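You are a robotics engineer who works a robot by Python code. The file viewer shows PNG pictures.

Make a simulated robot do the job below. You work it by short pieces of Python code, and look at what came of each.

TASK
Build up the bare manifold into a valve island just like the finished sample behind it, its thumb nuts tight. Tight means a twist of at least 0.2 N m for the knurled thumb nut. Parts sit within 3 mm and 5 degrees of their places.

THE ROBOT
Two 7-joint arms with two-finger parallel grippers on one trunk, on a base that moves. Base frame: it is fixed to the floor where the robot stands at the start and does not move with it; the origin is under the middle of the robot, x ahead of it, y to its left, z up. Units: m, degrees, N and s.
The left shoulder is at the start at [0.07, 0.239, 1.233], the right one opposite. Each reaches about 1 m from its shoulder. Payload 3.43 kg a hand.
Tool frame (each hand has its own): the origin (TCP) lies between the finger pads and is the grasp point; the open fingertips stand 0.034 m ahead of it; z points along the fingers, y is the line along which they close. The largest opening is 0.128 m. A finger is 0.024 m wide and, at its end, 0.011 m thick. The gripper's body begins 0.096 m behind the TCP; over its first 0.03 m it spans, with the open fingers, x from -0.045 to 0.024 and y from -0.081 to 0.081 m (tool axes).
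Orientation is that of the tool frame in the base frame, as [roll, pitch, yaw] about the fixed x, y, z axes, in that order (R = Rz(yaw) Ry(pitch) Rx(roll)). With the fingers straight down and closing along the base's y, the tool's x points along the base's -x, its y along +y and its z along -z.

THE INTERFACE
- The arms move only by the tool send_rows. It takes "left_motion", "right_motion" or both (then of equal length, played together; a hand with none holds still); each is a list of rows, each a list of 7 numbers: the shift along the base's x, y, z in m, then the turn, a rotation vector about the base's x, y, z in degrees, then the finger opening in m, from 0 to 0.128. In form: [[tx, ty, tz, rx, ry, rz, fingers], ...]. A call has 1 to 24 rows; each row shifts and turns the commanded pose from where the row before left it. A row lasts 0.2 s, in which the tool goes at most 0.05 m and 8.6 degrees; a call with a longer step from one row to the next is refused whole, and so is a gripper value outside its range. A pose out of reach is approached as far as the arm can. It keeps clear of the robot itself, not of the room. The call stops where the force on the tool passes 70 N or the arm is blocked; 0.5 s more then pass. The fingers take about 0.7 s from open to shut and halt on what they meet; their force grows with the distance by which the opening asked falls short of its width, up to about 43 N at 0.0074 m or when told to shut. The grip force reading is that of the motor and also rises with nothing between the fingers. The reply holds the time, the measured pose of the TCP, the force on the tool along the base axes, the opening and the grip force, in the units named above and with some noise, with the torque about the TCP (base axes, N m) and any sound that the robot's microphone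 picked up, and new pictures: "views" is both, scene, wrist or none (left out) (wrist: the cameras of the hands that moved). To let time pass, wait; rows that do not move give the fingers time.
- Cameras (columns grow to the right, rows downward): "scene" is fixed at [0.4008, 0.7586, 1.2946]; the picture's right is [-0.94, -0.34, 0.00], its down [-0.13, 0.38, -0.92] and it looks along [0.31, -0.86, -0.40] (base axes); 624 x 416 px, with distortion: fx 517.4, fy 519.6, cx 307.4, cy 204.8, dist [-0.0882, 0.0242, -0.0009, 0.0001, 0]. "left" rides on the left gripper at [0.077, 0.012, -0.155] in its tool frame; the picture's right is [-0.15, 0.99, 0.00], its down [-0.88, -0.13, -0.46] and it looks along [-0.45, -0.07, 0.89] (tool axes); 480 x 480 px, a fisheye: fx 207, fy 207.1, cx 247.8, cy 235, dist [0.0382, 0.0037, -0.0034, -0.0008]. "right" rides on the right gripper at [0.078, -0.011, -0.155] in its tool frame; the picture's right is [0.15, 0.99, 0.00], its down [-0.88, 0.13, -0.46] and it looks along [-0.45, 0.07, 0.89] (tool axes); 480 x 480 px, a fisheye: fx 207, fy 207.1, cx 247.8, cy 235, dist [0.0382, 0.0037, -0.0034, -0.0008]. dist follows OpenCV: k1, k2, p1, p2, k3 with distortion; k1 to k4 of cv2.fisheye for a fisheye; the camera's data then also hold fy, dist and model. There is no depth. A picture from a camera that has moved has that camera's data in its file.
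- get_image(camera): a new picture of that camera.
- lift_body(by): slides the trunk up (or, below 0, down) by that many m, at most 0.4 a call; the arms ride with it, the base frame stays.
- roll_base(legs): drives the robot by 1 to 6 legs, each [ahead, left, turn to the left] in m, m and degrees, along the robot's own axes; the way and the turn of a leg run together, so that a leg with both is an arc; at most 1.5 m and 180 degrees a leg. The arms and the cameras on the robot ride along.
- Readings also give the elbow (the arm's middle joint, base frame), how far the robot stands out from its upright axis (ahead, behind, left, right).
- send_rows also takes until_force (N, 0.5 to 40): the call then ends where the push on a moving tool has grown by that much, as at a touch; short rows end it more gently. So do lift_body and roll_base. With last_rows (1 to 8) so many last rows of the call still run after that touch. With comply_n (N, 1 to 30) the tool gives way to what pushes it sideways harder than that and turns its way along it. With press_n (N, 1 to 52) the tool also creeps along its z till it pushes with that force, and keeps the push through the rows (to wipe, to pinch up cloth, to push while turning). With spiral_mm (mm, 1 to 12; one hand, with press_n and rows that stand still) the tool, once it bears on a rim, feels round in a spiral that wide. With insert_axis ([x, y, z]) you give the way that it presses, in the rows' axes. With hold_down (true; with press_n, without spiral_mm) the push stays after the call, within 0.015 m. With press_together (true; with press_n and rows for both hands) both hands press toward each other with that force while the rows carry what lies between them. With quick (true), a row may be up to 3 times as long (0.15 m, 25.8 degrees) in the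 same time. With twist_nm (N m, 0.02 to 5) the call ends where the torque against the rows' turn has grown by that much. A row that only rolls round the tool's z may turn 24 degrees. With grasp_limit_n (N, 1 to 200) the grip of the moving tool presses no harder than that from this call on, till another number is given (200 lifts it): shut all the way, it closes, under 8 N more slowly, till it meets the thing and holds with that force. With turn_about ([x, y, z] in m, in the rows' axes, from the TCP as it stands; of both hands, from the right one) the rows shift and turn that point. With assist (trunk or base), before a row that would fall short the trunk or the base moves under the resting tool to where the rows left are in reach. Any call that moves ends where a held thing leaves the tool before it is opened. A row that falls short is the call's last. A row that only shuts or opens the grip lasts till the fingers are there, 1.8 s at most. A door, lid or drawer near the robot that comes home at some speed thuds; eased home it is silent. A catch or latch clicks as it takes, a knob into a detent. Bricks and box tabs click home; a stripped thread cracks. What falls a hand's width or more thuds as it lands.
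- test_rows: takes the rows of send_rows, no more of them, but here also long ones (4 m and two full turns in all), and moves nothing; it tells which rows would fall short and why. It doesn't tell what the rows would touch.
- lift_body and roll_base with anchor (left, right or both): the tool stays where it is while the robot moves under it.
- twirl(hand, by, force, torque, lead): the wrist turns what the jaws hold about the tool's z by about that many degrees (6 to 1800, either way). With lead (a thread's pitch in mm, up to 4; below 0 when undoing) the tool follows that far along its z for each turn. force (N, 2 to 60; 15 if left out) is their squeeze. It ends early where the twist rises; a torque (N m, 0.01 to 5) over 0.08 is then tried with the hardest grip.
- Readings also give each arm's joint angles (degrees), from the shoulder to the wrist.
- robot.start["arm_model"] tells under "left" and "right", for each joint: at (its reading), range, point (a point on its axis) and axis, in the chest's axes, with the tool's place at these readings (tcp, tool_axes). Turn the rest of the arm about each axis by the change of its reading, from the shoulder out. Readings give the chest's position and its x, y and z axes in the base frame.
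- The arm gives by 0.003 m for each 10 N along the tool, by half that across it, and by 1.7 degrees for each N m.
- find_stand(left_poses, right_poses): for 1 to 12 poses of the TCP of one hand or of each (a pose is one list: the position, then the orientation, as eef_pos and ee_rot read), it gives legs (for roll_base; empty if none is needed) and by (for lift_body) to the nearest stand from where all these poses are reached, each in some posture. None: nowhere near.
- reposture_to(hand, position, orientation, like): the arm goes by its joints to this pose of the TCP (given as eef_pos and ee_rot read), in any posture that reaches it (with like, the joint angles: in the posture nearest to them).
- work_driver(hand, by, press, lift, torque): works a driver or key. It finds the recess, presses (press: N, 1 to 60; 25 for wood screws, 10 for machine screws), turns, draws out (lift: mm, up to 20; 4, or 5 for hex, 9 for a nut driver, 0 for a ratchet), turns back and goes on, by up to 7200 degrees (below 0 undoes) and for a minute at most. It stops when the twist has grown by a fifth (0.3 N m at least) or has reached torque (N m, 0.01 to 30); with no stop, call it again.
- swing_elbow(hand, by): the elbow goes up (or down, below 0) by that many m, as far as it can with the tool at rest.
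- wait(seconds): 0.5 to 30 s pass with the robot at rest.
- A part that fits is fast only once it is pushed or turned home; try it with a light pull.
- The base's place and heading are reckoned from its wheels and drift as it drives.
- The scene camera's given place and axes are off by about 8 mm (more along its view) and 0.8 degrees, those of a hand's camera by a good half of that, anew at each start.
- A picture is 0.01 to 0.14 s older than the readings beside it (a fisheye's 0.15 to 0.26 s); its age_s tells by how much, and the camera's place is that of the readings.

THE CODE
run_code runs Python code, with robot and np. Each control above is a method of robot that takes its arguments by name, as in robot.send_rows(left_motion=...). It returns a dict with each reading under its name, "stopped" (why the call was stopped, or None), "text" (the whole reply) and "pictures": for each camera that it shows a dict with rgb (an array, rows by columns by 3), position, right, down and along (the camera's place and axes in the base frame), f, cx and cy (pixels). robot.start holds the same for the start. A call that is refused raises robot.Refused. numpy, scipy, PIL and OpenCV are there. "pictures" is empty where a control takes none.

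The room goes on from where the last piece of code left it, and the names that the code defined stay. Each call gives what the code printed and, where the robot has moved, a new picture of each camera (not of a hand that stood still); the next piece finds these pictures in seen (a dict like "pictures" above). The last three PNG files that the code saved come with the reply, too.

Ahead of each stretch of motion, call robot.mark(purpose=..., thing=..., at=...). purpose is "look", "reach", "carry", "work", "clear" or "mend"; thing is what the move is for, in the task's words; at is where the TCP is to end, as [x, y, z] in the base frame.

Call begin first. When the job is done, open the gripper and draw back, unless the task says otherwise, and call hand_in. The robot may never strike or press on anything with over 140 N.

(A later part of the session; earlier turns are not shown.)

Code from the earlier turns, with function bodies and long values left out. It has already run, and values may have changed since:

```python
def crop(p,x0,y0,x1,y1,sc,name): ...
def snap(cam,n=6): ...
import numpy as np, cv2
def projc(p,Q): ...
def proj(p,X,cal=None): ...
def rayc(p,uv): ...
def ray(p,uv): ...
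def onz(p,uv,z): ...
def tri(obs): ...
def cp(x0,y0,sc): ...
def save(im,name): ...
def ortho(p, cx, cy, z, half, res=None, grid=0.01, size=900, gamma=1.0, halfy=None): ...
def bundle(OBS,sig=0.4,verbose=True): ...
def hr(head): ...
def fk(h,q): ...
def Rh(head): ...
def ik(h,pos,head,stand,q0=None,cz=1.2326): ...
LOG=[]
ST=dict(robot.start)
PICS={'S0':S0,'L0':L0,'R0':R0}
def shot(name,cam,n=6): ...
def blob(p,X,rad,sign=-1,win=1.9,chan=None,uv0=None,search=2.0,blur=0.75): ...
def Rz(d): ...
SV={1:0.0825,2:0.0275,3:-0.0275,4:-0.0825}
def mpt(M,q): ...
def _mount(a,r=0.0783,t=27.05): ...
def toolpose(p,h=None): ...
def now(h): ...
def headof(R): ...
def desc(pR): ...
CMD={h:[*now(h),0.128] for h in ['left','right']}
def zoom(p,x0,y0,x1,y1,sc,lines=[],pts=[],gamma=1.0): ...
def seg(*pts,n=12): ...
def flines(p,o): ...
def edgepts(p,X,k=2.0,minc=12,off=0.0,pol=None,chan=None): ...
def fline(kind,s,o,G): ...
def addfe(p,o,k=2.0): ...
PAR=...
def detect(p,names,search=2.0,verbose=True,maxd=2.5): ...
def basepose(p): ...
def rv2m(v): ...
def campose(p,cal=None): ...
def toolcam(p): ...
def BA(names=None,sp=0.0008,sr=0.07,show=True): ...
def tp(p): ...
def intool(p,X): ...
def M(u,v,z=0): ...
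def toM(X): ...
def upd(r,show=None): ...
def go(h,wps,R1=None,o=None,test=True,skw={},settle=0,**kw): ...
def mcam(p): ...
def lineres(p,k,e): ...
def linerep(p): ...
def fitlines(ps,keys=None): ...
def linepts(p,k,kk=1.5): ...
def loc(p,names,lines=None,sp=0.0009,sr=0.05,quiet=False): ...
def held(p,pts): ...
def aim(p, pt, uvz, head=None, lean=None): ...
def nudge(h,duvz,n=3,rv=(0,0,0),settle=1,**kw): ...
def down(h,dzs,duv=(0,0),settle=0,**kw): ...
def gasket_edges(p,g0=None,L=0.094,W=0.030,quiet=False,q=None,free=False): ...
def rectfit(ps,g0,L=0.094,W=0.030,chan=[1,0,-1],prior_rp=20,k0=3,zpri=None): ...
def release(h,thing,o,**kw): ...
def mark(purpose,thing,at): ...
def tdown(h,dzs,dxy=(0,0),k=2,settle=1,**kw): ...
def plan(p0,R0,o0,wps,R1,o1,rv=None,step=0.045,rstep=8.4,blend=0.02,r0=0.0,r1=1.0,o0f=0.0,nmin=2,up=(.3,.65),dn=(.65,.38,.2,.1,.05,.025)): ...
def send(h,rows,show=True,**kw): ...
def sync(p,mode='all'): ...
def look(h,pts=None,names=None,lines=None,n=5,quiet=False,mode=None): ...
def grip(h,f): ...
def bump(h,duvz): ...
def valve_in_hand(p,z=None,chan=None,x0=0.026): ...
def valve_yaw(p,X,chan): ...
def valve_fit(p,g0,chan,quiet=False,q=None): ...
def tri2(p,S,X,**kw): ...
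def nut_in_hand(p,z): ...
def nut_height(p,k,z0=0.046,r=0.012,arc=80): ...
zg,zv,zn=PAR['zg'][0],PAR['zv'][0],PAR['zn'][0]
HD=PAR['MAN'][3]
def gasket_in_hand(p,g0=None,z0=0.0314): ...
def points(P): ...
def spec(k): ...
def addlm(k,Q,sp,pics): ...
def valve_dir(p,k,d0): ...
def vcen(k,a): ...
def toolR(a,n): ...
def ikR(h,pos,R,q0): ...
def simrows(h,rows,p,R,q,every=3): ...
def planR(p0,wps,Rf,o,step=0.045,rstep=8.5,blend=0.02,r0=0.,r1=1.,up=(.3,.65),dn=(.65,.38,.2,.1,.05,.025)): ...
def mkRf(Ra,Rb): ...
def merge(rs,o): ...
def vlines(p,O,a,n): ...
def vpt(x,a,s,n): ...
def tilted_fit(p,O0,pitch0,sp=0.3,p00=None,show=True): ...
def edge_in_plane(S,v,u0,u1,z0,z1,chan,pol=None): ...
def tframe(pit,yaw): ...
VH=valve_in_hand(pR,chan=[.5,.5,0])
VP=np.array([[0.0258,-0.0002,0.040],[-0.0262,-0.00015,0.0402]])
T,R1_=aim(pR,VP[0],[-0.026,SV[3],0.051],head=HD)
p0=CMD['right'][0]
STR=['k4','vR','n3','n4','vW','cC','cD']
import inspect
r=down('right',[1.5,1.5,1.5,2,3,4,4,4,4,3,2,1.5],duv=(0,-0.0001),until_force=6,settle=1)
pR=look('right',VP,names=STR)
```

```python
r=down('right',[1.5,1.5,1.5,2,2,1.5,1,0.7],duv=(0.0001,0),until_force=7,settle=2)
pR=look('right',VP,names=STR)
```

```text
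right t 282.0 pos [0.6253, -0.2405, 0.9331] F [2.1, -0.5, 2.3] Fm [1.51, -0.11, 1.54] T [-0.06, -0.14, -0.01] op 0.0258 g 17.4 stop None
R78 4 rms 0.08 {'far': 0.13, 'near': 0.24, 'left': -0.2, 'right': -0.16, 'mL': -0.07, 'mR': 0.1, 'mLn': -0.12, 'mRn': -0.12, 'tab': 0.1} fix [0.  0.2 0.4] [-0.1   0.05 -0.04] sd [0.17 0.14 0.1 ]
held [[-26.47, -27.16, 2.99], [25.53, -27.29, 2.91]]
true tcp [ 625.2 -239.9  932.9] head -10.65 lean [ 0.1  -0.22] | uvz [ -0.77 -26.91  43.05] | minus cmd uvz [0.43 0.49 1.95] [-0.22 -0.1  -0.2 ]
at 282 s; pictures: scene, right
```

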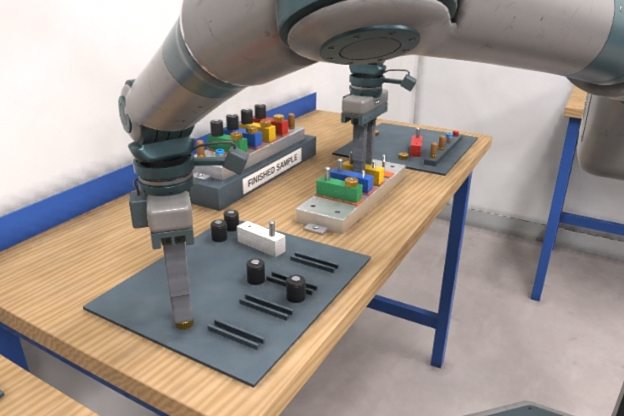

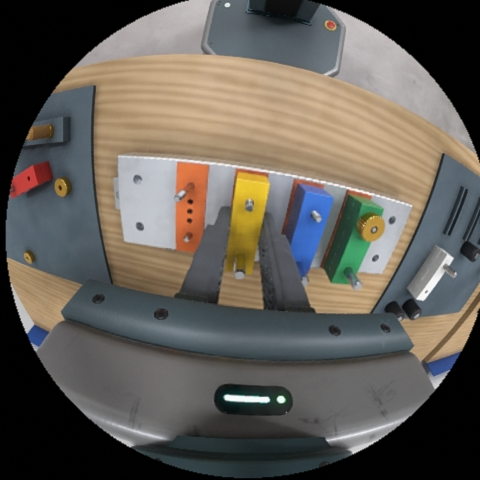

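```python
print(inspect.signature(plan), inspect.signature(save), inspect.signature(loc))
for n in ['R72','R73','R74']: print(n,desc(tp(PICS[n])))
c=vcen('vR',-84.5);print(c)
a=ortho(PICS['R72'],0.54,-0.57,zv,0.13,size=900,grid=0.02)
save(a,'a.png')
```

```text
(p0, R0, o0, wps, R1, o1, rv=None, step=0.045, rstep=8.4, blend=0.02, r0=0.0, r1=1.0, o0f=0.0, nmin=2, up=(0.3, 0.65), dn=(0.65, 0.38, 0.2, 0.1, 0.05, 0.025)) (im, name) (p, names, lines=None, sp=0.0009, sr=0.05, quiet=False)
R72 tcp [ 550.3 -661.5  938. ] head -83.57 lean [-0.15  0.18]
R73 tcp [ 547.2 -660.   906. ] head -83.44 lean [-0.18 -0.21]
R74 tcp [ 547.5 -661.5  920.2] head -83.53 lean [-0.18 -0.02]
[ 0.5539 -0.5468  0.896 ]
at 282 s; pictures: a.png
```

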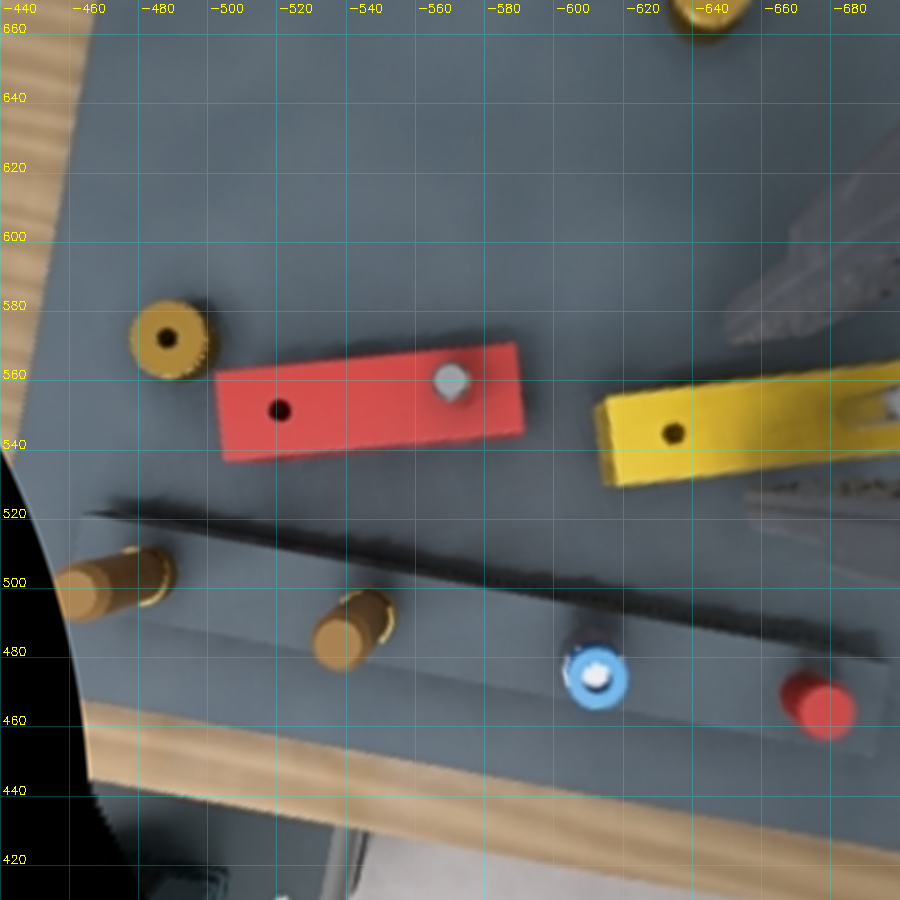

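```python
sync(pR,'all')
release('right','yellow valve',0.040)
c=vcen('vR',-84.6);G=c+[0,0,.009]
p0=CMD['right'][0]
mark('reach','red valve',G)
go('right',[np.r_[p0[:2],0.995],np.r_[G[:2],0.99],np.r_[G[:2],0.938]],-84.6,0.040,r0=0.15,r1=0.85,settle=1)
pR=look('right',None,names=['vR','n3','n4'],lines=['mR','mRn','tab'])
print(np.round(intool(pR,c)*1000,2)); valve_in_hand(pR)
```

```text
true tcp [ 625.2 -239.9  932.9] head -10.65 lean [ 0.1  -0.22] | uvz [ -0.77 -26.91  43.05] | minus cmd uvz [0.43 0.49 1.95] [-0.22 -0.1  -0.2 ]
right t 282.6 pos [0.624, -0.2387, 0.9305] F [-0.4, 0.3, -0.2] Fm [0.85, -0.13, 0.52] T [-0.01, 0.02, 0.02] op 0.0397 g 0.0 stop None
right t 286.6 pos [0.5539, -0.5467, 0.9368] F [-0.1, -0.5, 0.5] Fm None T [0.02, 0.0, -0.02] op 0.0397 g 0.1 stop None
R79 2 rms 0.09 {'mR': -0.52, 'mRn': -0.04, 'tab': 0.37} fix [0.6 0.3 0.3] [-0.    0.04  0.03] sd [0.2  0.2  0.21]
true tcp [ 554.8 -547.3  937.8] head -84.43 lean [ 0.28 -0.03] | uvz [ -14.23 -341.98   47.88] | minus cmd uvz [ 1.02 -0.35 -0.24] [-0.03 -0.28  0.17]
[ 0.65 -1.09 41.8 ]
valve hole in hand [26.6  -1.15 41.78] rad 3.10 amp 83 err 5.2
at 287 s; pictures: scene, right
```

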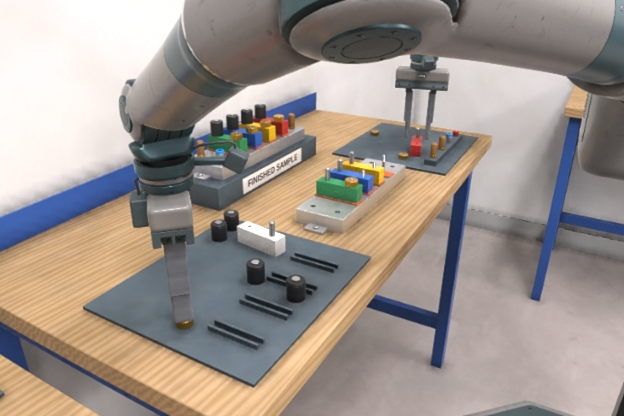

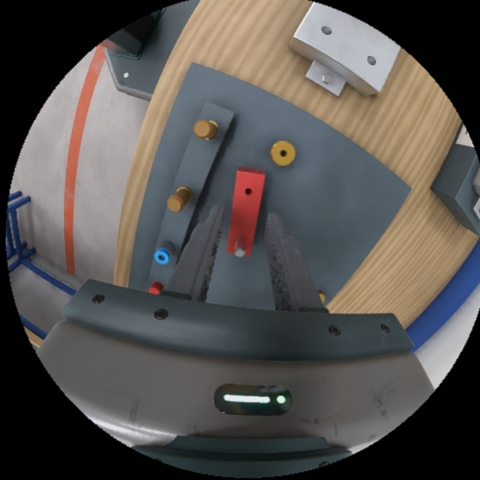

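```python
r=tdown('right',[5,9,9,5,2.5,1.5],(0.0005,-0.0008),settle=1)
pR=look('right',None,names=['vR','n3','n4'],lines=['mR','mRn','tab']);valve_in_hand(pR)
r=grip('right',17)
pR=look('right',None,names=['n3','n4'],lines=['mR','mRn','tab']);X=valve_in_hand(pR)
```

```text
right t 288.1 pos [0.5529, -0.5461, 0.9025] F [0.1, -0.8, -0.7] Fm None T [0.0, 0.0, 0.02] op 0.0397 g 0.1 stop None
R80 2 rms 0.07 {'mR': -0.6, 'mRn': 0.05, 'tab': 0.42} fix [ 0.4 -0.4  0.3] [-0.02  0.04  0.02] sd [0.17 0.17 0.17]
true tcp [ 553.6 -547.1  905.3] head -84.38 lean [ 0.16 -0.05] | uvz [ -15.45 -341.96   15.41] | minus cmd uvz [ 0.71 -0.59 -0.72] [-0.05 -0.16  0.22]
valve hole in hand [26.24  0.27  9.3 ] rad 3.11 amp 83 err 4.2
right t 289.4 pos [0.5528, -0.5465, 0.9044] F [-0.1, 0.0, 2.3] Fm [-0.16, 0.03, 0.24] T [0.02, 0.05, 0.0] op 0.0259 g 17.5 stop None
R81 1 rms 0.36 {'mR': -0.26, 'mRn': -0.07, 'tab': 0.31} fix [ 1.2 -0.2 -1.5] [-0.01  0.01  0.02] sd [0.19 0.22 0.26]
true tcp [ 553.4 -547.1  904.1] head -84.53 lean [-0.11 -0.07] | uvz [ -15.69 -342.     14.26] | minus cmd uvz [ 0.47 -0.63 -1.87] [-0.07  0.11  0.07]
valve hole in hand [25.72 -0.17  8.15] rad 3.12 amp 79 err 4.5
at 289 s; pictures: scene, right
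```

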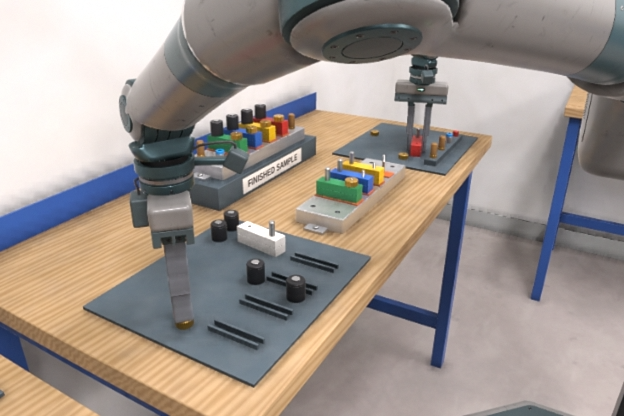

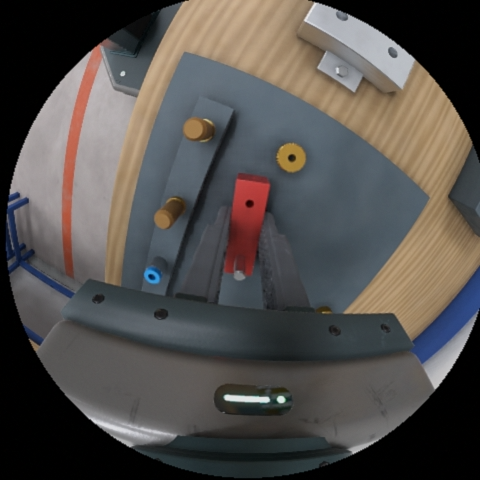

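```python
RED=[1,-.5,-.5]
g,VP=valve_fit(pR,[.000,0,.009,0,0,0],RED)
mark('carry','red valve',M(0,SV[4],0.0425))
r=down('right',[-1.5,-3,-4,-4,-3],until_force=8)
pR=look('right',None,names=['n3','n4'],lines=['mR','mRn','tab'])
g,VP=valve_fit(pR,g,RED)
```

```text
valve [-0.53 -0.18  9.01] rpy [-0.03  0.21  0.12] sd [0.16 0.07 0.4  0.2  0.25 0.13] hole px [249.17 203.35] tube px [238.44 275.67] tube res [-0.46  1.09] bottom [[25.58, -0.11, 38.91], [-26.42, -0.22, 39.1]]
right t 291.0 pos [0.5526, -0.5439, 0.92] F [-0.4, 0.0, -1.4] Fm None T [0.0, 0.03, -0.02] op 0.0259 g 17.3 stop None
R82 2 rms 0.14 {'mR': -0.3, 'mRn': -0.09, 'tab': 0.34} fix [ 1.3 -0.3  0.3] [-0.01  0.01  0.02] sd [0.2  0.2  0.16]
true tcp [ 554.3 -545.6  919.6] head -84.48 lean [-0.   -0.17] | uvz [ -15.07 -340.4    29.76] | minus cmd uvz [ 1.09  0.97 -1.87] [-0.17  0.    0.12]
valve [-0.59 -0.12  9.23] rpy [-0.03  0.16  0.07] sd [0.16 0.07 0.4  0.2  0.25 0.13] hole px [249.19 203.33] tube px [238.55 275.45] tube res [-0.45  0.98] bottom [[25.49, -0.08, 39.16], [-26.51, -0.14, 39.3]]
at 291 s; pictures: scene, right
```

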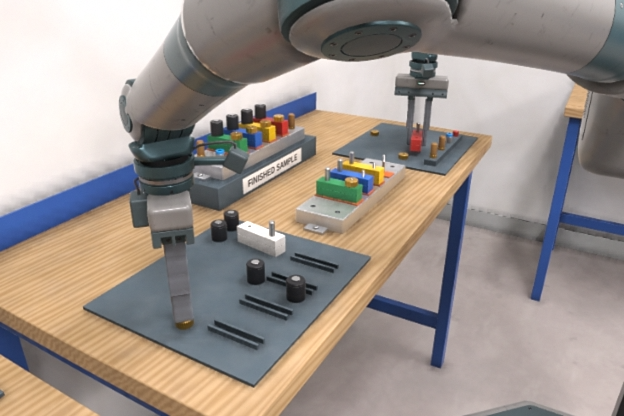

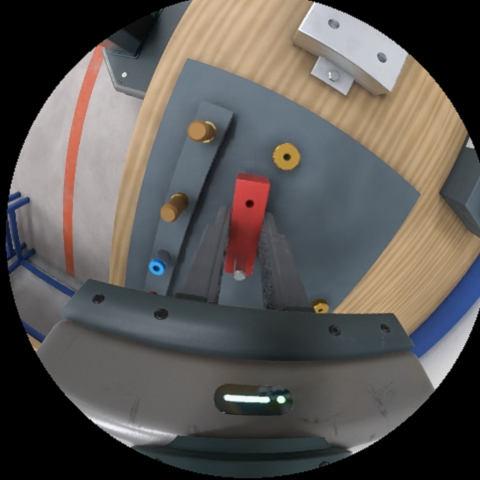

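```python
sync(pR,'all')
T,R=aim(pR,VP[0],[-0.026,SV[4],0.053])
p0=CMD['right'][0]
CAR=dict(step=0.028,up=(.2,.45,.75),dn=(.75,.5,.3,.17,.09,.04))
r=go('right',[np.r_[p0[:2]+[0.005,0.01],0.985],np.r_[T[:2],0.998],T],R,r0=0.12,r1=0.8,settle=2,blend=0.03,**CAR)
STR=['n3','n4','vW','cC','cD','h3','h4']
pR=look('right',VP,names=STR)
g,VP2=valve_fit(pR,g,RED)
```

```text
true tcp [ 554.3 -545.6  919.6] head -84.48 lean [-0.   -0.17] | uvz [ -15.07 -340.4    29.76] | minus cmd uvz [ 1.09  0.97 -1.87] [-0.17  0.    0.12]
right t 295.1 pos [0.6145, -0.2954, 0.982] F [-0.7, -0.7, -2.0] Fm [-0.4, -0.29, -0.99] T [0.0, -0.03, -0.02] op 0.0259 g 16.6 stop None
R83 2 rms 0.03 {'far': -0.0, 'near': -0.01, 'left': 0.02, 'right': -0.01, 'mL': 0.01, 'mR': 0.07, 'mLn': -0.05, 'mRn': 0.02, 'tab': -0.01} fix [ 0.9 -0.9 -0.6] [-0.06  0.01 -0.08] sd [0.22 0.26 0.15]
held [[-27.22, -83.95, 53.53], [24.78, -84.13, 53.1]]
true tcp [ 614.1 -296.1  982.4] head -10.59 lean [-0.23  0.49] | uvz [ -1.51 -84.23  92.55] | minus cmd uvz [-1.   -1.81  0.39] [ 0.49  0.23 -0.14]
valve [-0.54 -0.21  9.19] rpy [-0.01  0.02  0.41] sd [0.16 0.08 0.4  0.2  0.25 0.16] hole px [249.3  203.29] tube px [239.07 276.54] tube res [0.35 2.13] bottom [[25.46, -0.02, 39.19], [-26.54, -0.39, 39.2]]
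at 295 s; pictures: scene, right
```

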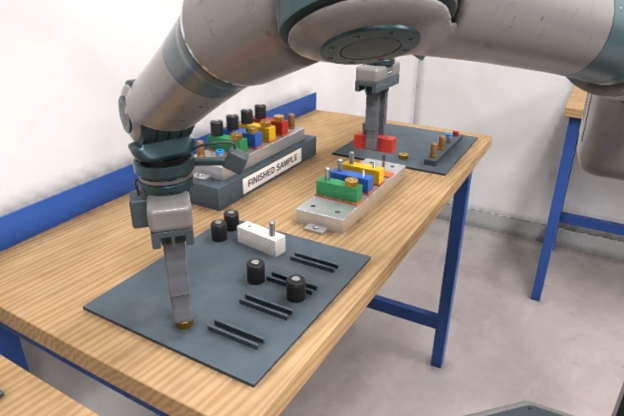

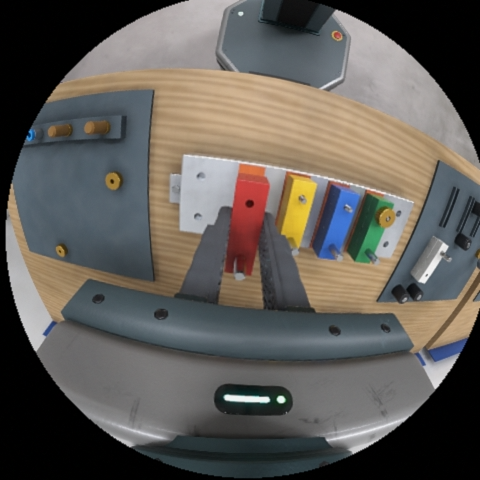

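```python
down('right',[2,2,1.5,0.7],duv=(0.0007,0.0008),until_force=4,settle=1)
pR=look('right',VP,names=STR)
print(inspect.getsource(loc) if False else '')
q=mcam(pR)
for u in(-.026,.026):
    b=blob(q,[u,-.14,0],rad=.005,search=2);print(np.round(onz(q,b['uv'],0)*1000,2),b['amp'],b['err'],b['rad'])
```

```text
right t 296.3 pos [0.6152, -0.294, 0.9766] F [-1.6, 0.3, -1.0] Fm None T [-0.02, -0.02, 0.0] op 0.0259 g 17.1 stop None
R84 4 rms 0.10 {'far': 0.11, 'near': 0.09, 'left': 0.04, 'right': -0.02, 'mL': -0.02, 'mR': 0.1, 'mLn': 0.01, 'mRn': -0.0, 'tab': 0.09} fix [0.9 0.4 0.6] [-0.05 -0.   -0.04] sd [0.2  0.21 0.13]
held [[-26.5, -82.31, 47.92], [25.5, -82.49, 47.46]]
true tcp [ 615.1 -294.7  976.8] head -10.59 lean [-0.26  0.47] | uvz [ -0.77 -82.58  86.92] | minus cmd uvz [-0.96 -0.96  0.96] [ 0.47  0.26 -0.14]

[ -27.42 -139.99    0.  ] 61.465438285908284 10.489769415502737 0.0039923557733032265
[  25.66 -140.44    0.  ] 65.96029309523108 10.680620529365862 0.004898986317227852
at 296 s; pictures: scene, right
```

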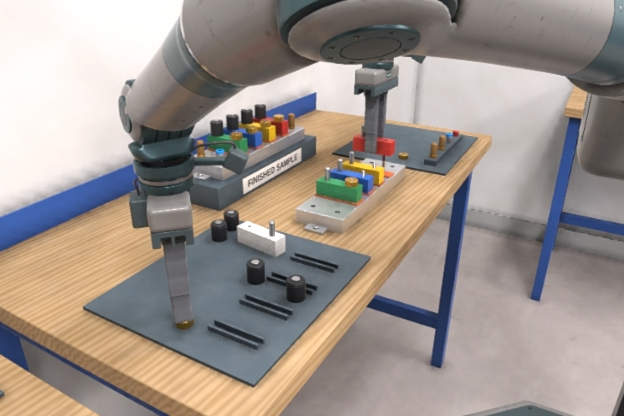

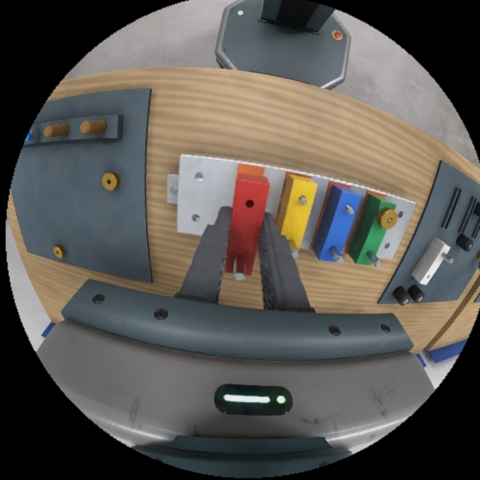

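```python
r=down('right',[1.5,1.5,1.5,2,3,4,4,4,4,3,2.5,1.5],duv=(0.0005,-0.0001),until_force=6,settle=1)
pR=look('right',VP,names=STR)
```

```text
right t 299.1 pos [0.616, -0.2961, 0.9448] F [0.4, 0.4, -1.5] Fm None T [0.02, -0.02, 0.01] op 0.0259 g 17.3 stop None
R85 2 rms 0.09 {'far': -0.14, 'near': 0.07, 'left': -0.02, 'right': 0.09, 'mL': 0.0, 'mR': 0.08, 'mLn': -0.07, 'mRn': 0.01, 'tab': 0.15} fix [1.3 0.4 1.2] [-0.04  0.03 -0.06] sd [0.19 0.23 0.13]
held [[-26.33, -82.81, 16.21], [25.67, -82.98, 15.88]]
true tcp [ 615.1 -295.1  945.1] head -10.58 lean [-0.12  0.42] | uvz [ -0.7  -83.05  55.27] | minus cmd uvz [-1.4  -1.33  1.82] [ 0.42  0.13 -0.12]
at 299 s; pictures: scene, right
```

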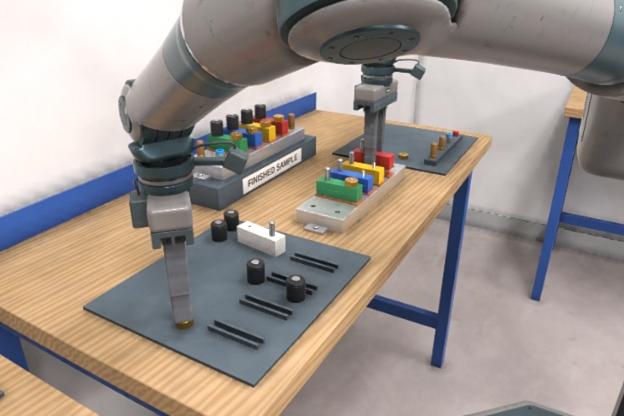

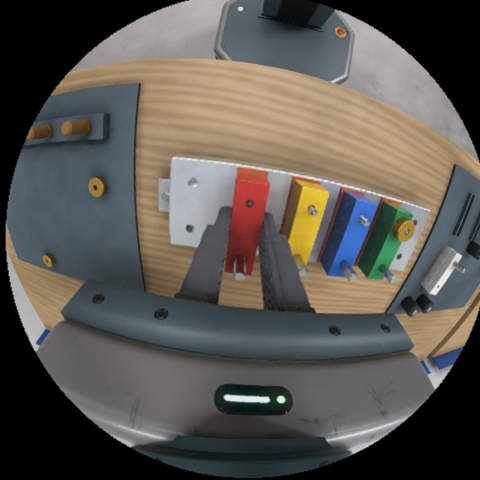

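```python
r=down('right',[2,1.5,1.5,1.5,2,2,1.5,1,0.5],duv=(0.0001,0.0003),until_force=7,settle=2)
pR=look('right',VP,names=STR)
```

```text
right t 301.5 pos [0.6168, -0.2952, 0.9321] F [-1.7, -1.0, 4.8] Fm [-0.64, 0.04, 3.73] T [-0.13, -0.16, -0.05] op 0.0259 g 17.1 stop None
R86 2 rms 0.03 {'far': -0.1, 'near': -0.02, 'left': -0.05, 'right': -0.42, 'mL': 0.01, 'mR': 0.18, 'mRn': -0.05, 'tab': 0.07} fix [-0.7 -0.  -0.7] [ 0.03  0.03 -0.05] sd [0.18 0.2  0.11]
held [[-26.15, -82.67, 2.43], [25.85, -82.84, 2.36]]
true tcp [ 615.1 -294.9  931.5] head -10.59 lean [0.14 0.25] | uvz [ -0.72 -82.83  41.62] | minus cmd uvz [-1.51 -1.41  1.67] [ 0.25 -0.13 -0.13]
at 302 s; pictures: scene, right
```

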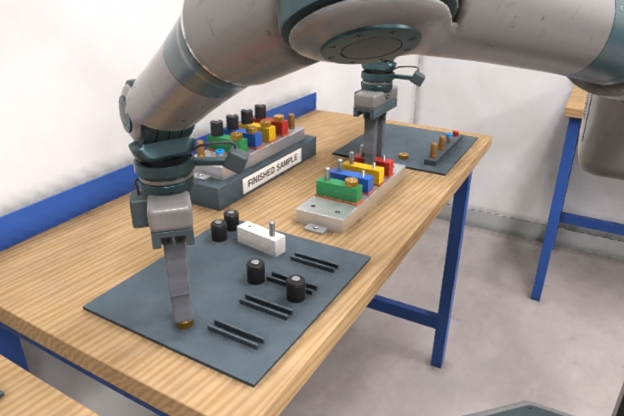

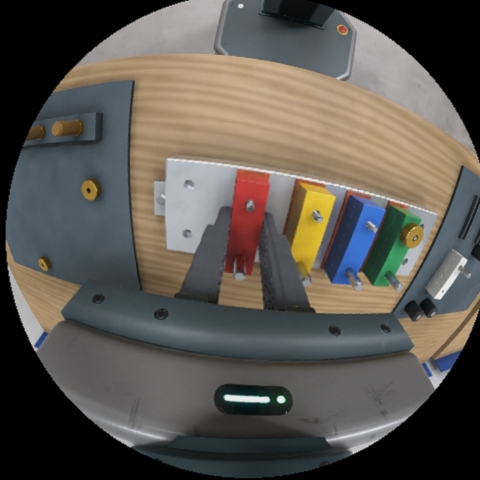

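```python
for i,l in enumerate(LOG):
    if 'twist' in l.get('text','') : print(i,l['text'][:1500]);print('---');print(LOG[i-1]['text'][:1200])
print('=====');print(ST['text'])
print([ (j['range']) for j in robot.start['arm_model']['right']['joints']] if 'joints' in robot.start['arm_model']['right'] else robot.start['arm_model']['right'].keys())
```

```text
43 t: 175.0
left_eef_pos: [0.6204, -0.1288, 0.9588]
left_ee_rot: [179.6, -0.1, -117.1]
left_wrist_force: [0.3, 0.9, 0.1]
left_mean force: [0.28, 0.19, -0.37]
left_ft_torque: [0.04, -0.01, -0.03]
left_opening: 0.0354
left_grasp_force: 0.1
left_joint angles: [74.3, 27.7, -75.4, 117.1, -99.2, 102.5, -19.7]
left_elbow: [0.6277, 0.2029, 1.1321]
right_eef_pos: [0.4837, -0.4778, 1.2319]
right_ee_rot: [-180.0, -0.1, 169.2]
right_wrist_force: [-0.1, 1.1, 0.5]
right_mean force: [-0.12, -0.03, 0.13]
right_ft_torque: [0.01, -0.03, -0.04]
right_opening: 0.1279
right_grasp_force: 0.1
right_joint angles: [104.3, 53.8, -64.6, 121.6, -61.2, 115.5, -103.6]
right_elbow: [0.3326, -0.7358, 1.3108]
trunk travel left (down, up): [-0.708, 0.232]
robot x, y, heading: [0.105, -0.1142, -10.6]
stands out: [0.576, 0.299, 0.483, 0.648]
chest position: [0.1119, -0.116, 1.2278]
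chest axes: [[0.9825, -0.1864, -0.0039], [0.1864, 0.9825, 0.0008], [0.0037, -0.0015, 1.0]]
fingers rolled: 566.0
strokes: 7
stopped: the twist at the wrist rose to the torque asked for
---
t: 137.3
left_eef_pos: [0.6208, -0.1288, 0.9604]
left_ee_rot: [179.3, 0.3, -144.9]
left_wrist_force: [0.3, -0.4, 0.6]
left_mean force: [-0.91, 0.06, -0.05]
left_ft_torque: [0.02, 0.0, 0.01]
left_opening: 0.0357
left_grasp_force: 0.1
left_joint angles: [76.9, 27.9, -78.5, 117.0, -97.9, 100.4, -46.9]
left_elbow: [0.6342, 0.2054, 1.1441]
right_eef_pos: [0.4839, -0.4778, 1.2318]
right_ee_rot: [-180.0, -0.1, 169.2]
right_wrist_force: [0.0, 0.0, 0.3]
right_mean force: [0.25, -0.07, -0.3]
right_ft_torque: [-0.04, -0.01, -0.02]
right_opening: 0.1279
right_grasp_force: 0.2
right_joint angles: [104.3, 53.8, -64.6, 121.6, -61.2, 115.5, -103.6]
right_elbow: [0.3326, -0.7358, 1.3108]
trunk travel left (down, up): [-0.708, 0.232]
robot x, y, heading: [0.105, -0.1143, -10.6]
stands out: [0.571, 0.299, 0.482, 0.648]
chest position: [0.112, -0.1161, 1.2278]
chest axes: [[0.9825, -0.1864, -0.004], [0.1864, 0.9825, 0.0008], [0.0038, -0.0015, 1.0]]
fingers rolled: 900.0
strokes: 7
=====
t: 301.5
left_eef_pos: [0.7404, 0.2902, 0.9236]
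left_ee_rot: [-179.8, -0.2, -144.9]
left_wrist_force: [-0.2, 0.5, -0.6]
left_mean force: [0.09, 0.16, -0.06]
left_ft_torque: [0.03, -0.04, -0.01]
left_opening: 0.0354
left_grasp_force: 0.1
left_joint angles: [120.0, 65.2, -142.7, 99.1, -80.8, 63.4, -108.1]
left_elbow: [0.4744, 0.4471, 1.3071]
right_eef_pos: [0.6168, -0.2952, 0.9321]
right_ee_rot: [179.7, 0.0, 169.3]
right_wrist_force: [-1.7, -1.0, 4.8]
right_mean force: [-0.64, 0.04, 3.73]
right_ft_torque: [-0.13, -0.16, -0.05]
right_opening: 0.0259
right_grasp_force: 17.1
right_joint angles: [100.4, 25.2, -113.6, 112.1, -88.3, 68.4, -95.5]
right_elbow: [0.4897, -0.5893, 1.2905]
right joints allow a turn about the tool's z of: [270.0, -70.0]
trunk travel left (down, up): [-0.71, 0.23]
robot x, y, heading: [0.1049, -0.1142, -10.6]
stands out: [0.609, 0.299, 0.703, 0.469]
chest position: [0.1118, -0.1143, 1.2292]
chest axes: [[0.9824, -0.1865, -0.0034], [0.1865, 0.9825, -0.0014], [0.0036, 0.0007, 1.0]]
dict_keys(['at', 'range', 'point', 'axis', 'slides', 'tcp', 'tool_axes'])
at 302 s; pictures: none, as the robot has not moved
```

```python
sync(pR,'all')
release('right','red valve',0.038)
N=np.r_[PAR['n3'],zn];G=N+[0,0,.024]
p0=CMD['right'][0]
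mark('reach','thumb nut',G)
go('right',[np.r_[p0[:2],0.99],np.r_[G[:2],0.975],np.r_[G[:2],0.921]],HD,0.038,settle=1)
pR=look('right',None,names=['n3','n4'],lines=['mR','mRn','tab'])
print(np.round(intool(pR,N)*1000,2)); X=nut_in_hand(pR,intool(pR,N)[2])
```

```text
true tcp [ 615.1 -294.9  931.5] head -10.59 lean [0.14 0.25] | uvz [ -0.72 -82.83  41.62] | minus cmd uvz [-1.51 -1.41  1.67] [ 0.25 -0.13 -0.13]
right t 302.9 pos [0.6165, -0.2947, 0.9323] F [0.4, -0.5, 0.0] Fm [-0.64, -0.1, -0.34] T [0.01, 0.01, -0.02] op 0.0379 g 0.1 stop None
right t 305.8 pos [0.5777, -0.4782, 0.9182] F [0.8, 0.1, 0.8] Fm None T [-0.01, -0.01, 0.0] op 0.0379 g 0.0 stop None
R87 1 rms 0.24 {'mR': -0.22, 'mRn': -0.07, 'tab': 0.1} fix [-0.3 -0.6  0.5] [-0.02  0.02  0.02] sd [0.21 0.23 0.22]
true tcp [ 576.5 -479.4  919.8] head -10.11 lean [-0.51  0.01] | uvz [  -5.27 -271.29   29.97] | minus cmd uvz [ 0.74 -0.62 -1.16] [0.01 0.51 0.35]
[ 0.36  0.68 42.13]
nut in hand [ 0.35  0.14 42.13] rad 3.14 amp 106
at 306 s; pictures: scene, right
```

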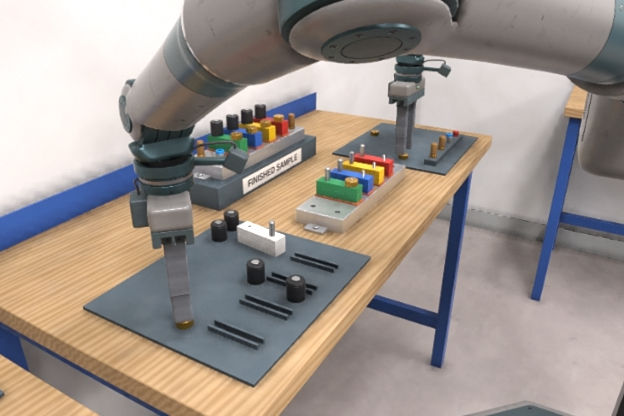

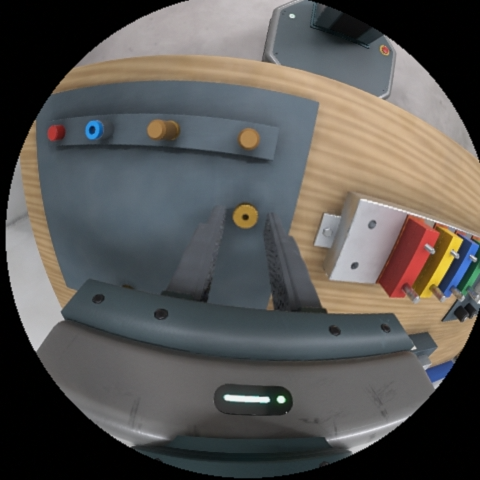

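```python
r=tdown('right',[4,5,4,2.5,1.3,0.7],(0.0002,0.0001),settle=1,until_force=4)
pR=look('right',None,names=['n3','n4'],lines=['mR','mRn','tab','right']);z=intool(pR,N)[2];X=nut_in_hand(pR,z)
if 22.5<z<26 and not r['stopped']:
    r=grip('right',15)
    pR=look('right',None,names=['n3','n4'],lines=['mR','mRn','tab','right']);z=intool(pR,N)[2];X=nut_in_hand(pR,z)
```

```text
right t 307.6 pos [0.5771, -0.4791, 0.9018] F [-0.4, -0.9, 0.8] Fm None T [0.03, -0.01, 0.0] op 0.0379 g 0.0 stop None
R88 1 rms 0.39 {'mR': -0.23, 'mRn': -0.21, 'tab': 0.16, 'right': 0.17} fix [ 0.2  0.6 -0.7] [0.   0.   0.05] sd [0.19 0.21 0.18]
true tcp [ 575.7 -479.3  902.3] head -10.14 lean [-0.41 -0.02] | uvz [  -6.04 -271.32   12.44] | minus cmd uvz [ 0.17 -0.76 -1.19] [-0.02  0.41  0.31]
nut in hand [-0.32  0.   24.59] rad 3.25 amp 106
at 308 s; pictures: scene, right
```

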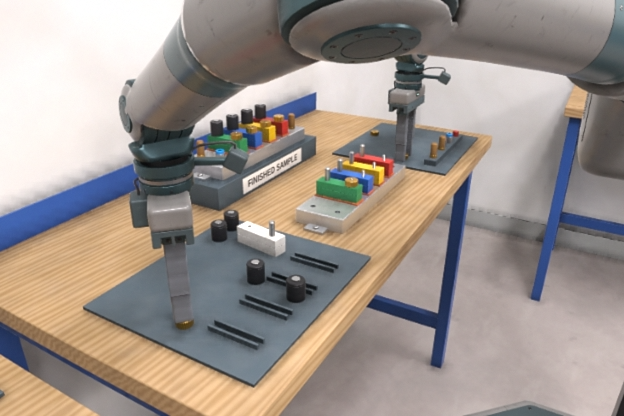

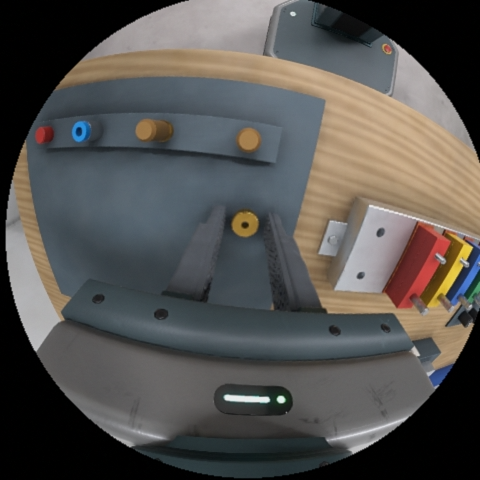

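```python
RL=['mR','mRn','tab','right']
r=grip('right',15)
pR=look('right',None,names=['n3','n4'],lines=RL);z=intool(pR,N)[2];X=nut_in_hand(pR,z)
if 0.022<ST['right_opening']<0.026:
    mark('carry','thumb nut',M(-0.026,SV[3],0.073))
    r=down('right',[-1.5,-3,-4,-4,-3],until_force=8)
    pR=look('right',None,names=['n4','h3','h4'],lines=RL);X=nut_in_hand(pR,z)
```

```text
right t 309.1 pos [0.5772, -0.479, 0.9021] F [-0.8, 0.4, 1.5] Fm [0.01, -0.11, 0.54] T [0.0, -0.02, 0.02] op 0.0227 g 12.2 stop None
R89 1 rms 0.43 {'mR': -0.26, 'mRn': -0.13, 'tab': 0.14, 'right': 0.12} fix [-0.1 -0.1  0.1] [-0.02  0.01  0.02] sd [0.19 0.22 0.18]
true tcp [ 575.3 -479.3  902.2] head -10.07 lean [-0.38  0.  ] | uvz [  -6.48 -271.38   12.3 ] | minus cmd uvz [-0.27 -0.81 -1.32] [0.01 0.38 0.38]
nut in hand [-0.74 -0.07 24.45] rad 3.16 amp 94
right t 310.7 pos [0.575, -0.4798, 0.9163] F [-0.7, -0.3, 0.0] Fm None T [0.05, -0.01, -0.03] op 0.0227 g 12.2 stop None
R90 0 rms 0.00 {'mR': -0.05, 'mRn': -0.07, 'tab': 0.04, 'right': 0.05} fix [ 1.2 -1.4  0.1] [-0.02 -0.01 -0.  ] sd [0.24 0.29 0.5 ]
true tcp [ 576.1 -479.6  917. ] head -10.12 lean [-0.44  0.  ] | uvz [  -5.55 -271.56   27.17] | minus cmd uvz [ 0.66 -0.99 -1.95] [0.   0.44 0.34]
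nut in hand [-0.68 -0.1  24.45] rad 3.20 amp 97
at 311 s; pictures: scene, right
```

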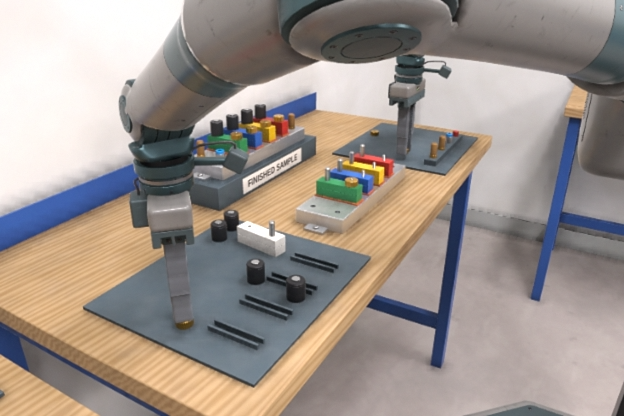

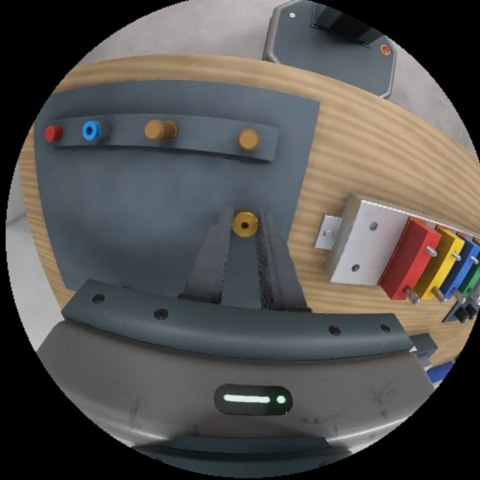

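```python
NB=X+[0,0,.012]
sync(pR,'all')
T,R=aim(pR,NB,[-0.026,SV[3],0.053])
p0=CMD['right'][0]
r=go('right',[np.r_[p0[:2]+[0.003,0.02],0.99],np.r_[T[:2],0.998],T],R,settle=2,blend=0.03,**CAR)
STR=['n4','vW','cC','cD','h3','h4']
pR=look('right',[NB],names=STR);X2=nut_in_hand(pR,z)
```

```text
true tcp [ 576.1 -479.6  917. ] head -10.12 lean [-0.44  0.  ] | uvz [  -5.55 -271.56   27.17] | minus cmd uvz [ 0.66 -0.99 -1.95] [0.   0.44 0.34]
right t 311.9 pos [0.5804, -0.4607, 0.9669] F [-0.3, -0.3, -0.7] Fm None T [0.01, -0.03, 0.01] op 0.0107 g 0.1 stop stopped in row 4 (right hand): the held thing left the tool; the commanded pose is now the measured one
R91 1 rms 0.03 {'far': 0.01, 'near': -0.03, 'right': 0.02, 'mL': -0.03, 'mR': -0.09, 'mRn': -0.04, 'tab': 0.06} fix [ 0.9  1.1 -0.6] [0.   0.   0.05] sd [0.23 0.21 0.19]
held [[-5.25, -253.6, 41.26]]
true tcp [ 579.3 -461.7  967.6] head -10.15 lean [-0.34 -0.11] | uvz [  -5.73 -253.4    77.72] | minus cmd uvz [  0.61  -1.28 -11.07] [-0.11 -0.    0.03]
nut in hand [-4.29 -3.   24.45] rad 9.25 amp -27
at 312 s; pictures: scene, right
```

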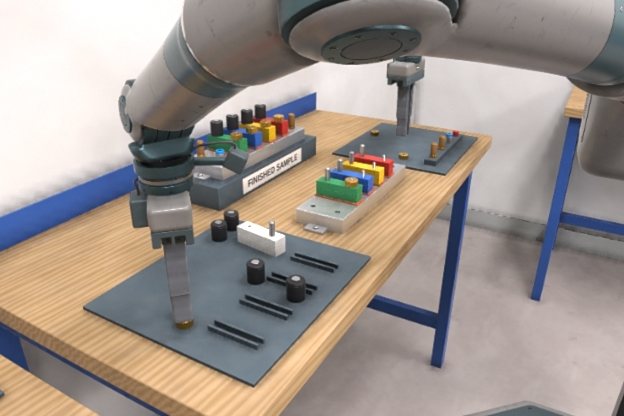

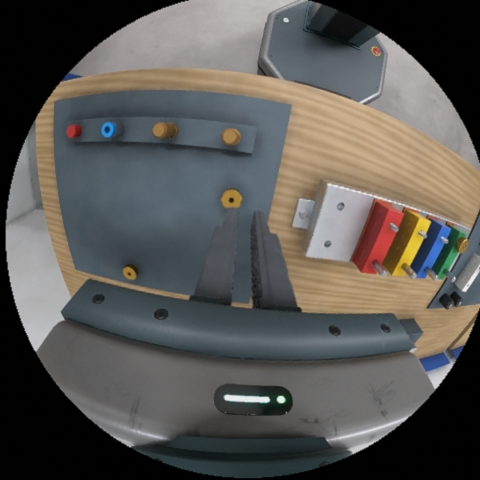

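```python
print(ST['text'])
for i,l in enumerate(LOG):
    s=''
    for h in('left','right'):
        if l.get(h+'_grasp_force',0)>1: s+=' %s op %.1f g %.1f z %.1f'%(h,l[h+'_opening']*1000,l[h+'_grasp_force'],l[h+'_eef_pos'][2]*1000)
    if s or l.get('stopped'): print(i,l['t'],s,(l.get('stopped') or '')[:70], l['left_opening'] if not s else '',l['right_opening'] if not s else '')
b=blob(pR,N,search=6,**spec('n'));print(onz(pR,b['uv'],zn),N,b)
crop(PICS['R90'],195,180,295,260,9,'a.png')
crop(pR,185,160,285,240,9,'b.png')
```

```text
t: 311.9
left_eef_pos: [0.7408, 0.29, 0.9235]
left_ee_rot: [-179.8, -0.2, -144.9]
left_wrist_force: [-0.1, -0.4, 0.2]
left_ft_torque: [0.0, 0.0, -0.03]
left_opening: 0.0354
left_grasp_force: 0.1
left_joint angles: [120.1, 65.2, -142.7, 99.0, -80.8, 63.5, -108.2]
left_elbow: [0.4744, 0.4471, 1.3071]
right_eef_pos: [0.5804, -0.4607, 0.9669]
right_ee_rot: [-179.8, -0.4, 169.8]
right_wrist_force: [-0.3, -0.3, -0.7]
right_ft_torque: [0.01, -0.03, 0.01]
right_opening: 0.0107
right_grasp_force: 0.1
right_joint angles: [106.0, 48.0, -115.5, 118.2, -86.6, 73.4, -113.3]
right_elbow: [0.3702, -0.7121, 1.305]
right joints allow a turn about the tool's z of: [290.0, -50.0]
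trunk travel left (down, up): [-0.709, 0.231]
robot x, y, heading: [0.105, -0.1142, -10.6]
stands out: [0.61, 0.299, 0.703, 0.618]
chest position: [0.1121, -0.1144, 1.229]
chest axes: [[0.9825, -0.1864, -0.0038], [0.1864, 0.9825, -0.0007], [0.0039, 0.0, 1.0]]
stopped in row 4 (right hand): the held thing left the tool; the commanded pose is now the measured one
3 9.5  stopped in row 12 (left hand): the force on the tool changed by as muc 0.0457 0.1279
4 11.1  left op 29.0 g 21.1 z 900.2   
5 14.2  left op 29.0 g 21.0 z 978.1   
6 15.3  left op 29.0 g 21.3 z 969.8   
7 15.9  left op 29.0 g 21.3 z 969.9   
8 17.2  left op 29.0 g 20.8 z 968.8   
9 18.8  left op 29.0 g 20.9 z 967.9 stopped in row 5 (left hand): the force on the tool changed by as much  
10 21.1  left op 29.0 g 20.8 z 961.4   
11 23.0  left op 29.0 g 21.1 z 936.5   
12 25.9  left op 29.0 g 21.2 z 924.5 stopped in row 12 (left hand): the force on the tool changed by as muc  
16 34.3  stopped in row 7 (left hand): the force on the tool changed by as much 0.0379 0.1279
17 35.1  left op 28.9 g 24.2 z 904.9   
18 38.5  stopped in row 15 (left hand): the held thing left the tool; the comma 0.0067 0.1279
22 45.4  left op 29.6 g 10.8 z 926.4   
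23 48.2  left op 29.5 g 11.0 z 971.6   
24 49.4  left op 29.5 g 11.0 z 969.2   
25 51.5  left op 29.5 g 11.1 z 961.7   
26 55.8  left op 29.5 g 10.7 z 924.2 stopped in row 19 (left hand): the force on the tool changed by as muc  
30 64.8  left op 25.4 g 34.3 z 908.0   
31 70.6  left op 25.4 g 34.6 z 983.7   
32 71.7  left op 25.4 g 34.8 z 981.5   
33 74.8  left op 25.4 g 34.6 z 961.1 stopped in row 13 (left hand): the force on the tool changed by as muc  
34 78.8  left op 25.4 g 34.5 z 937.6   
38 87.6  left op 22.9 g 11.8 z 899.8   
39 91.8  left op 22.9 g 12.7 z 977.3   
40 93.2  left op 22.9 g 12.6 z 969.6   
41 97.3  left op 22.9 g 12.2 z 960.5 stopped in row 18 (left hand): the force on the tool changed by as muc  
43 175.0  the twist at the wrist rose to the torque asked for 0.0354 0.1279
48 187.4  right op 29.6 g 11.5 z 900.8   
49 191.9  right op 29.5 g 11.4 z 972.7   
50 193.3  right op 29.5 g 11.5 z 969.3   
51 195.5  right op 29.5 g 11.5 z 963.2   
52 197.1  right op 29.5 g 11.9 z 953.4 stopped in row 5 (right hand): the force on the tool changed by as muc  
53 201.0  right op 29.5 g 11.4 z 923.8   
57 208.3  right op 29.4 g 10.7 z 899.4   
58 213.1  right op 29.3 g 10.1 z 973.8   
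59 214.2  right op 29.3 g 10.9 z 970.6   
60 216.4  right op 29.3 g 10.5 z 962.0   
61 220.8  right op 29.3 g 10.8 z 924.4   
65 229.3  right op 25.8 g 21.1 z 904.5   
66 232.7  stopped in row 14 (right hand): the held thing left the tool; the comm 0.0354 0.0054
70 240.5  right op 25.5 g 43.1 z 919.8   
71 245.9  right op 25.5 g 43.0 z 1019.5   
72 247.5  right op 25.5 g 43.6 z 980.2   
73 249.9  right op 25.5 g 42.8 z 979.9   
74 252.0  right op 25.5 g 42.7 z 975.4   
75 253.4  right op 25.5 g 43.1 z 969.6   
76 257.2  right op 25.5 g 42.8 z 938.8   
77 260.6  right op 25.5 g 42.8 z 926.9 stopped in row 15 (right hand): the force on the tool changed by as mu  
81 268.8  right op 25.8 g 17.0 z 905.6   
82 270.3  right op 25.8 g 17.3 z 921.1   
83 275.6  right op 25.8 g 18.0 z 981.6   
84 276.8  right op 25.8 g 17.9 z 975.5   
85 279.8  right op 25.8 g 17.6 z 944.0   
86 282.0  right op 25.8 g 17.4 z 933.1   
90 289.4  right op 25.9 g 17.5 z 904.4   
91 291.0  right op 25.9 g 17.3 z 920.0   
92 295.1  right op 25.9 g 16.6 z 982.0   
93 296.3  right op 25.9 g 17.1 z 976.6   
94 299.1  right op 25.9 g 17.3 z 944.8   
95 301.5  right op 25.9 g 17.1 z 932.1   
99 309.1  right op 22.7 g 12.2 z 902.1   
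100 310.7  right op 22.7 g 12.2 z 916.3   
101 311.9  stopped in row 4 (right hand): the held thing left the tool; the comma 0.0354 0.0107
[ 0.5752 -0.4788  0.8777] [ 0.5758 -0.4787  0.8777] {'uv': array([230.9836, 199.6935]), 'amp': np.float64(115.89725132303063), 'err': np.float64(3.72517977720384), 'rad': np.float64(0.002946765192646961)}
at 312 s; pictures: a.png, b.png
```

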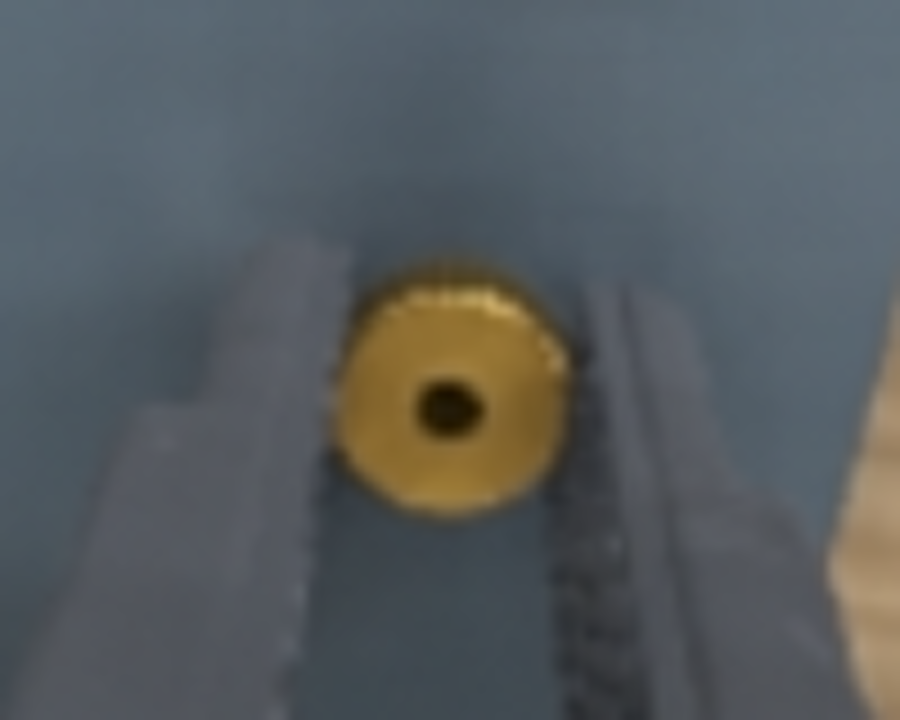

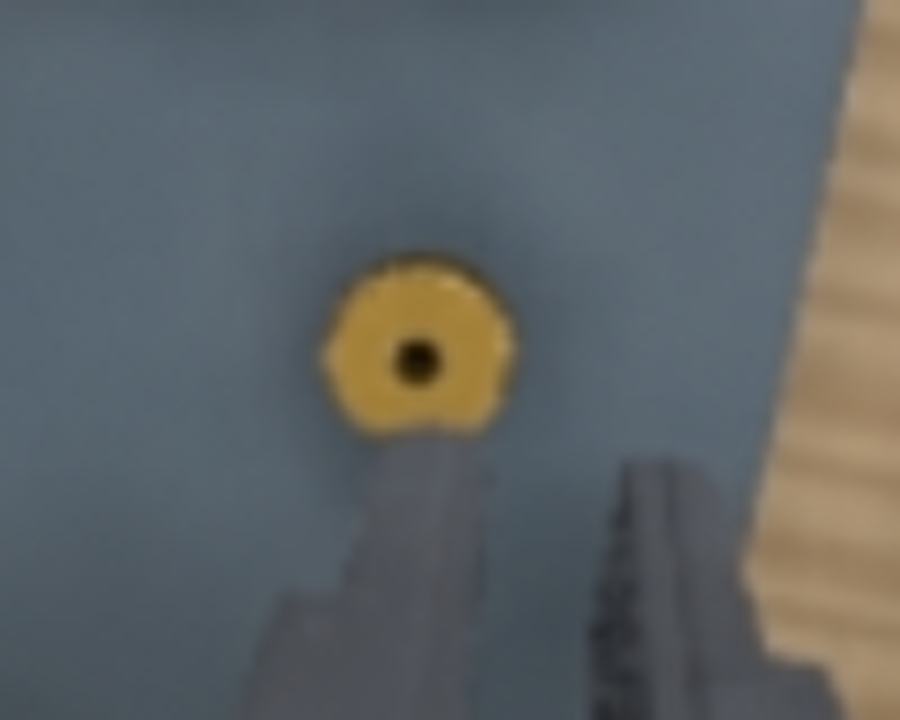

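```python
print(set(r_[6] for r_ in plan(p0,R,0.0,[np.r_[p0[:2]+[0.003,0.02],0.99],np.r_[T[:2],0.998],T],R,0.0,**CAR)))
pR=look('right',None,names=STR,mode='all')
b=blob(pR,N,search=6,**spec('n'));N=onz(pR,b['uv'],zn);print(N)
G=N+[0,0,.024];CMD['right'][2]=ST['right_opening']
mark('mend','thumb nut',G)
go('right',[np.r_[G[:2],0.945],np.r_[G[:2],0.921]],HD,0.038,settle=1,step=0.03)
pR=look('right',None,names=['n4','h3','h4'],lines=RL)
z=intool(pR,N)[2];print(np.round(intool(pR,N)*1000,2)); X=nut_in_hand(pR,z)
```

```text
{0.0}
R92 1 rms 0.04 {'far': -0.01, 'near': -0.03, 'right': -0.0, 'mL': -0.04, 'mR': -0.09, 'mRn': -0.01, 'tab': 0.07} fix [ 0.9  1.1 -0.6] [0.   0.   0.05] sd [0.23 0.21 0.19]
true tcp [ 579.2 -461.8  967.6] head -10.16 lean [-0.34 -0.11] | uvz [  -5.73 -253.41   77.73] | minus cmd uvz [  0.61  -1.29 -11.06] [-0.11 -0.    0.03]
[ 0.5752 -0.4788  0.8777]
right t 314.0 pos [0.5755, -0.4784, 0.9207] F [-1.0, -0.4, -1.1] Fm None T [-0.02, -0.01, -0.02] op 0.0381 g 0.0 stop None
R93 0 rms 0.00 {'mR': -0.09, 'mRn': -0.1, 'tab': 0.08, 'right': 0.16} fix [ 0.5 -1.4  1.5] [-0.01 -0.01  0.03] sd [0.25 0.29 0.53]
true tcp [ 575.8 -479.4  922.1] head -10.13 lean [-0.13  0.01] | uvz [  -5.94 -271.44   32.25] | minus cmd uvz [ 0.65 -0.5   1.13] [0.01 0.13 0.32]
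[ 0.54  0.52 44.41]
nut in hand [ 0.26 -0.14 44.41] rad 3.20 amp 115
at 314 s; pictures: scene, right
```

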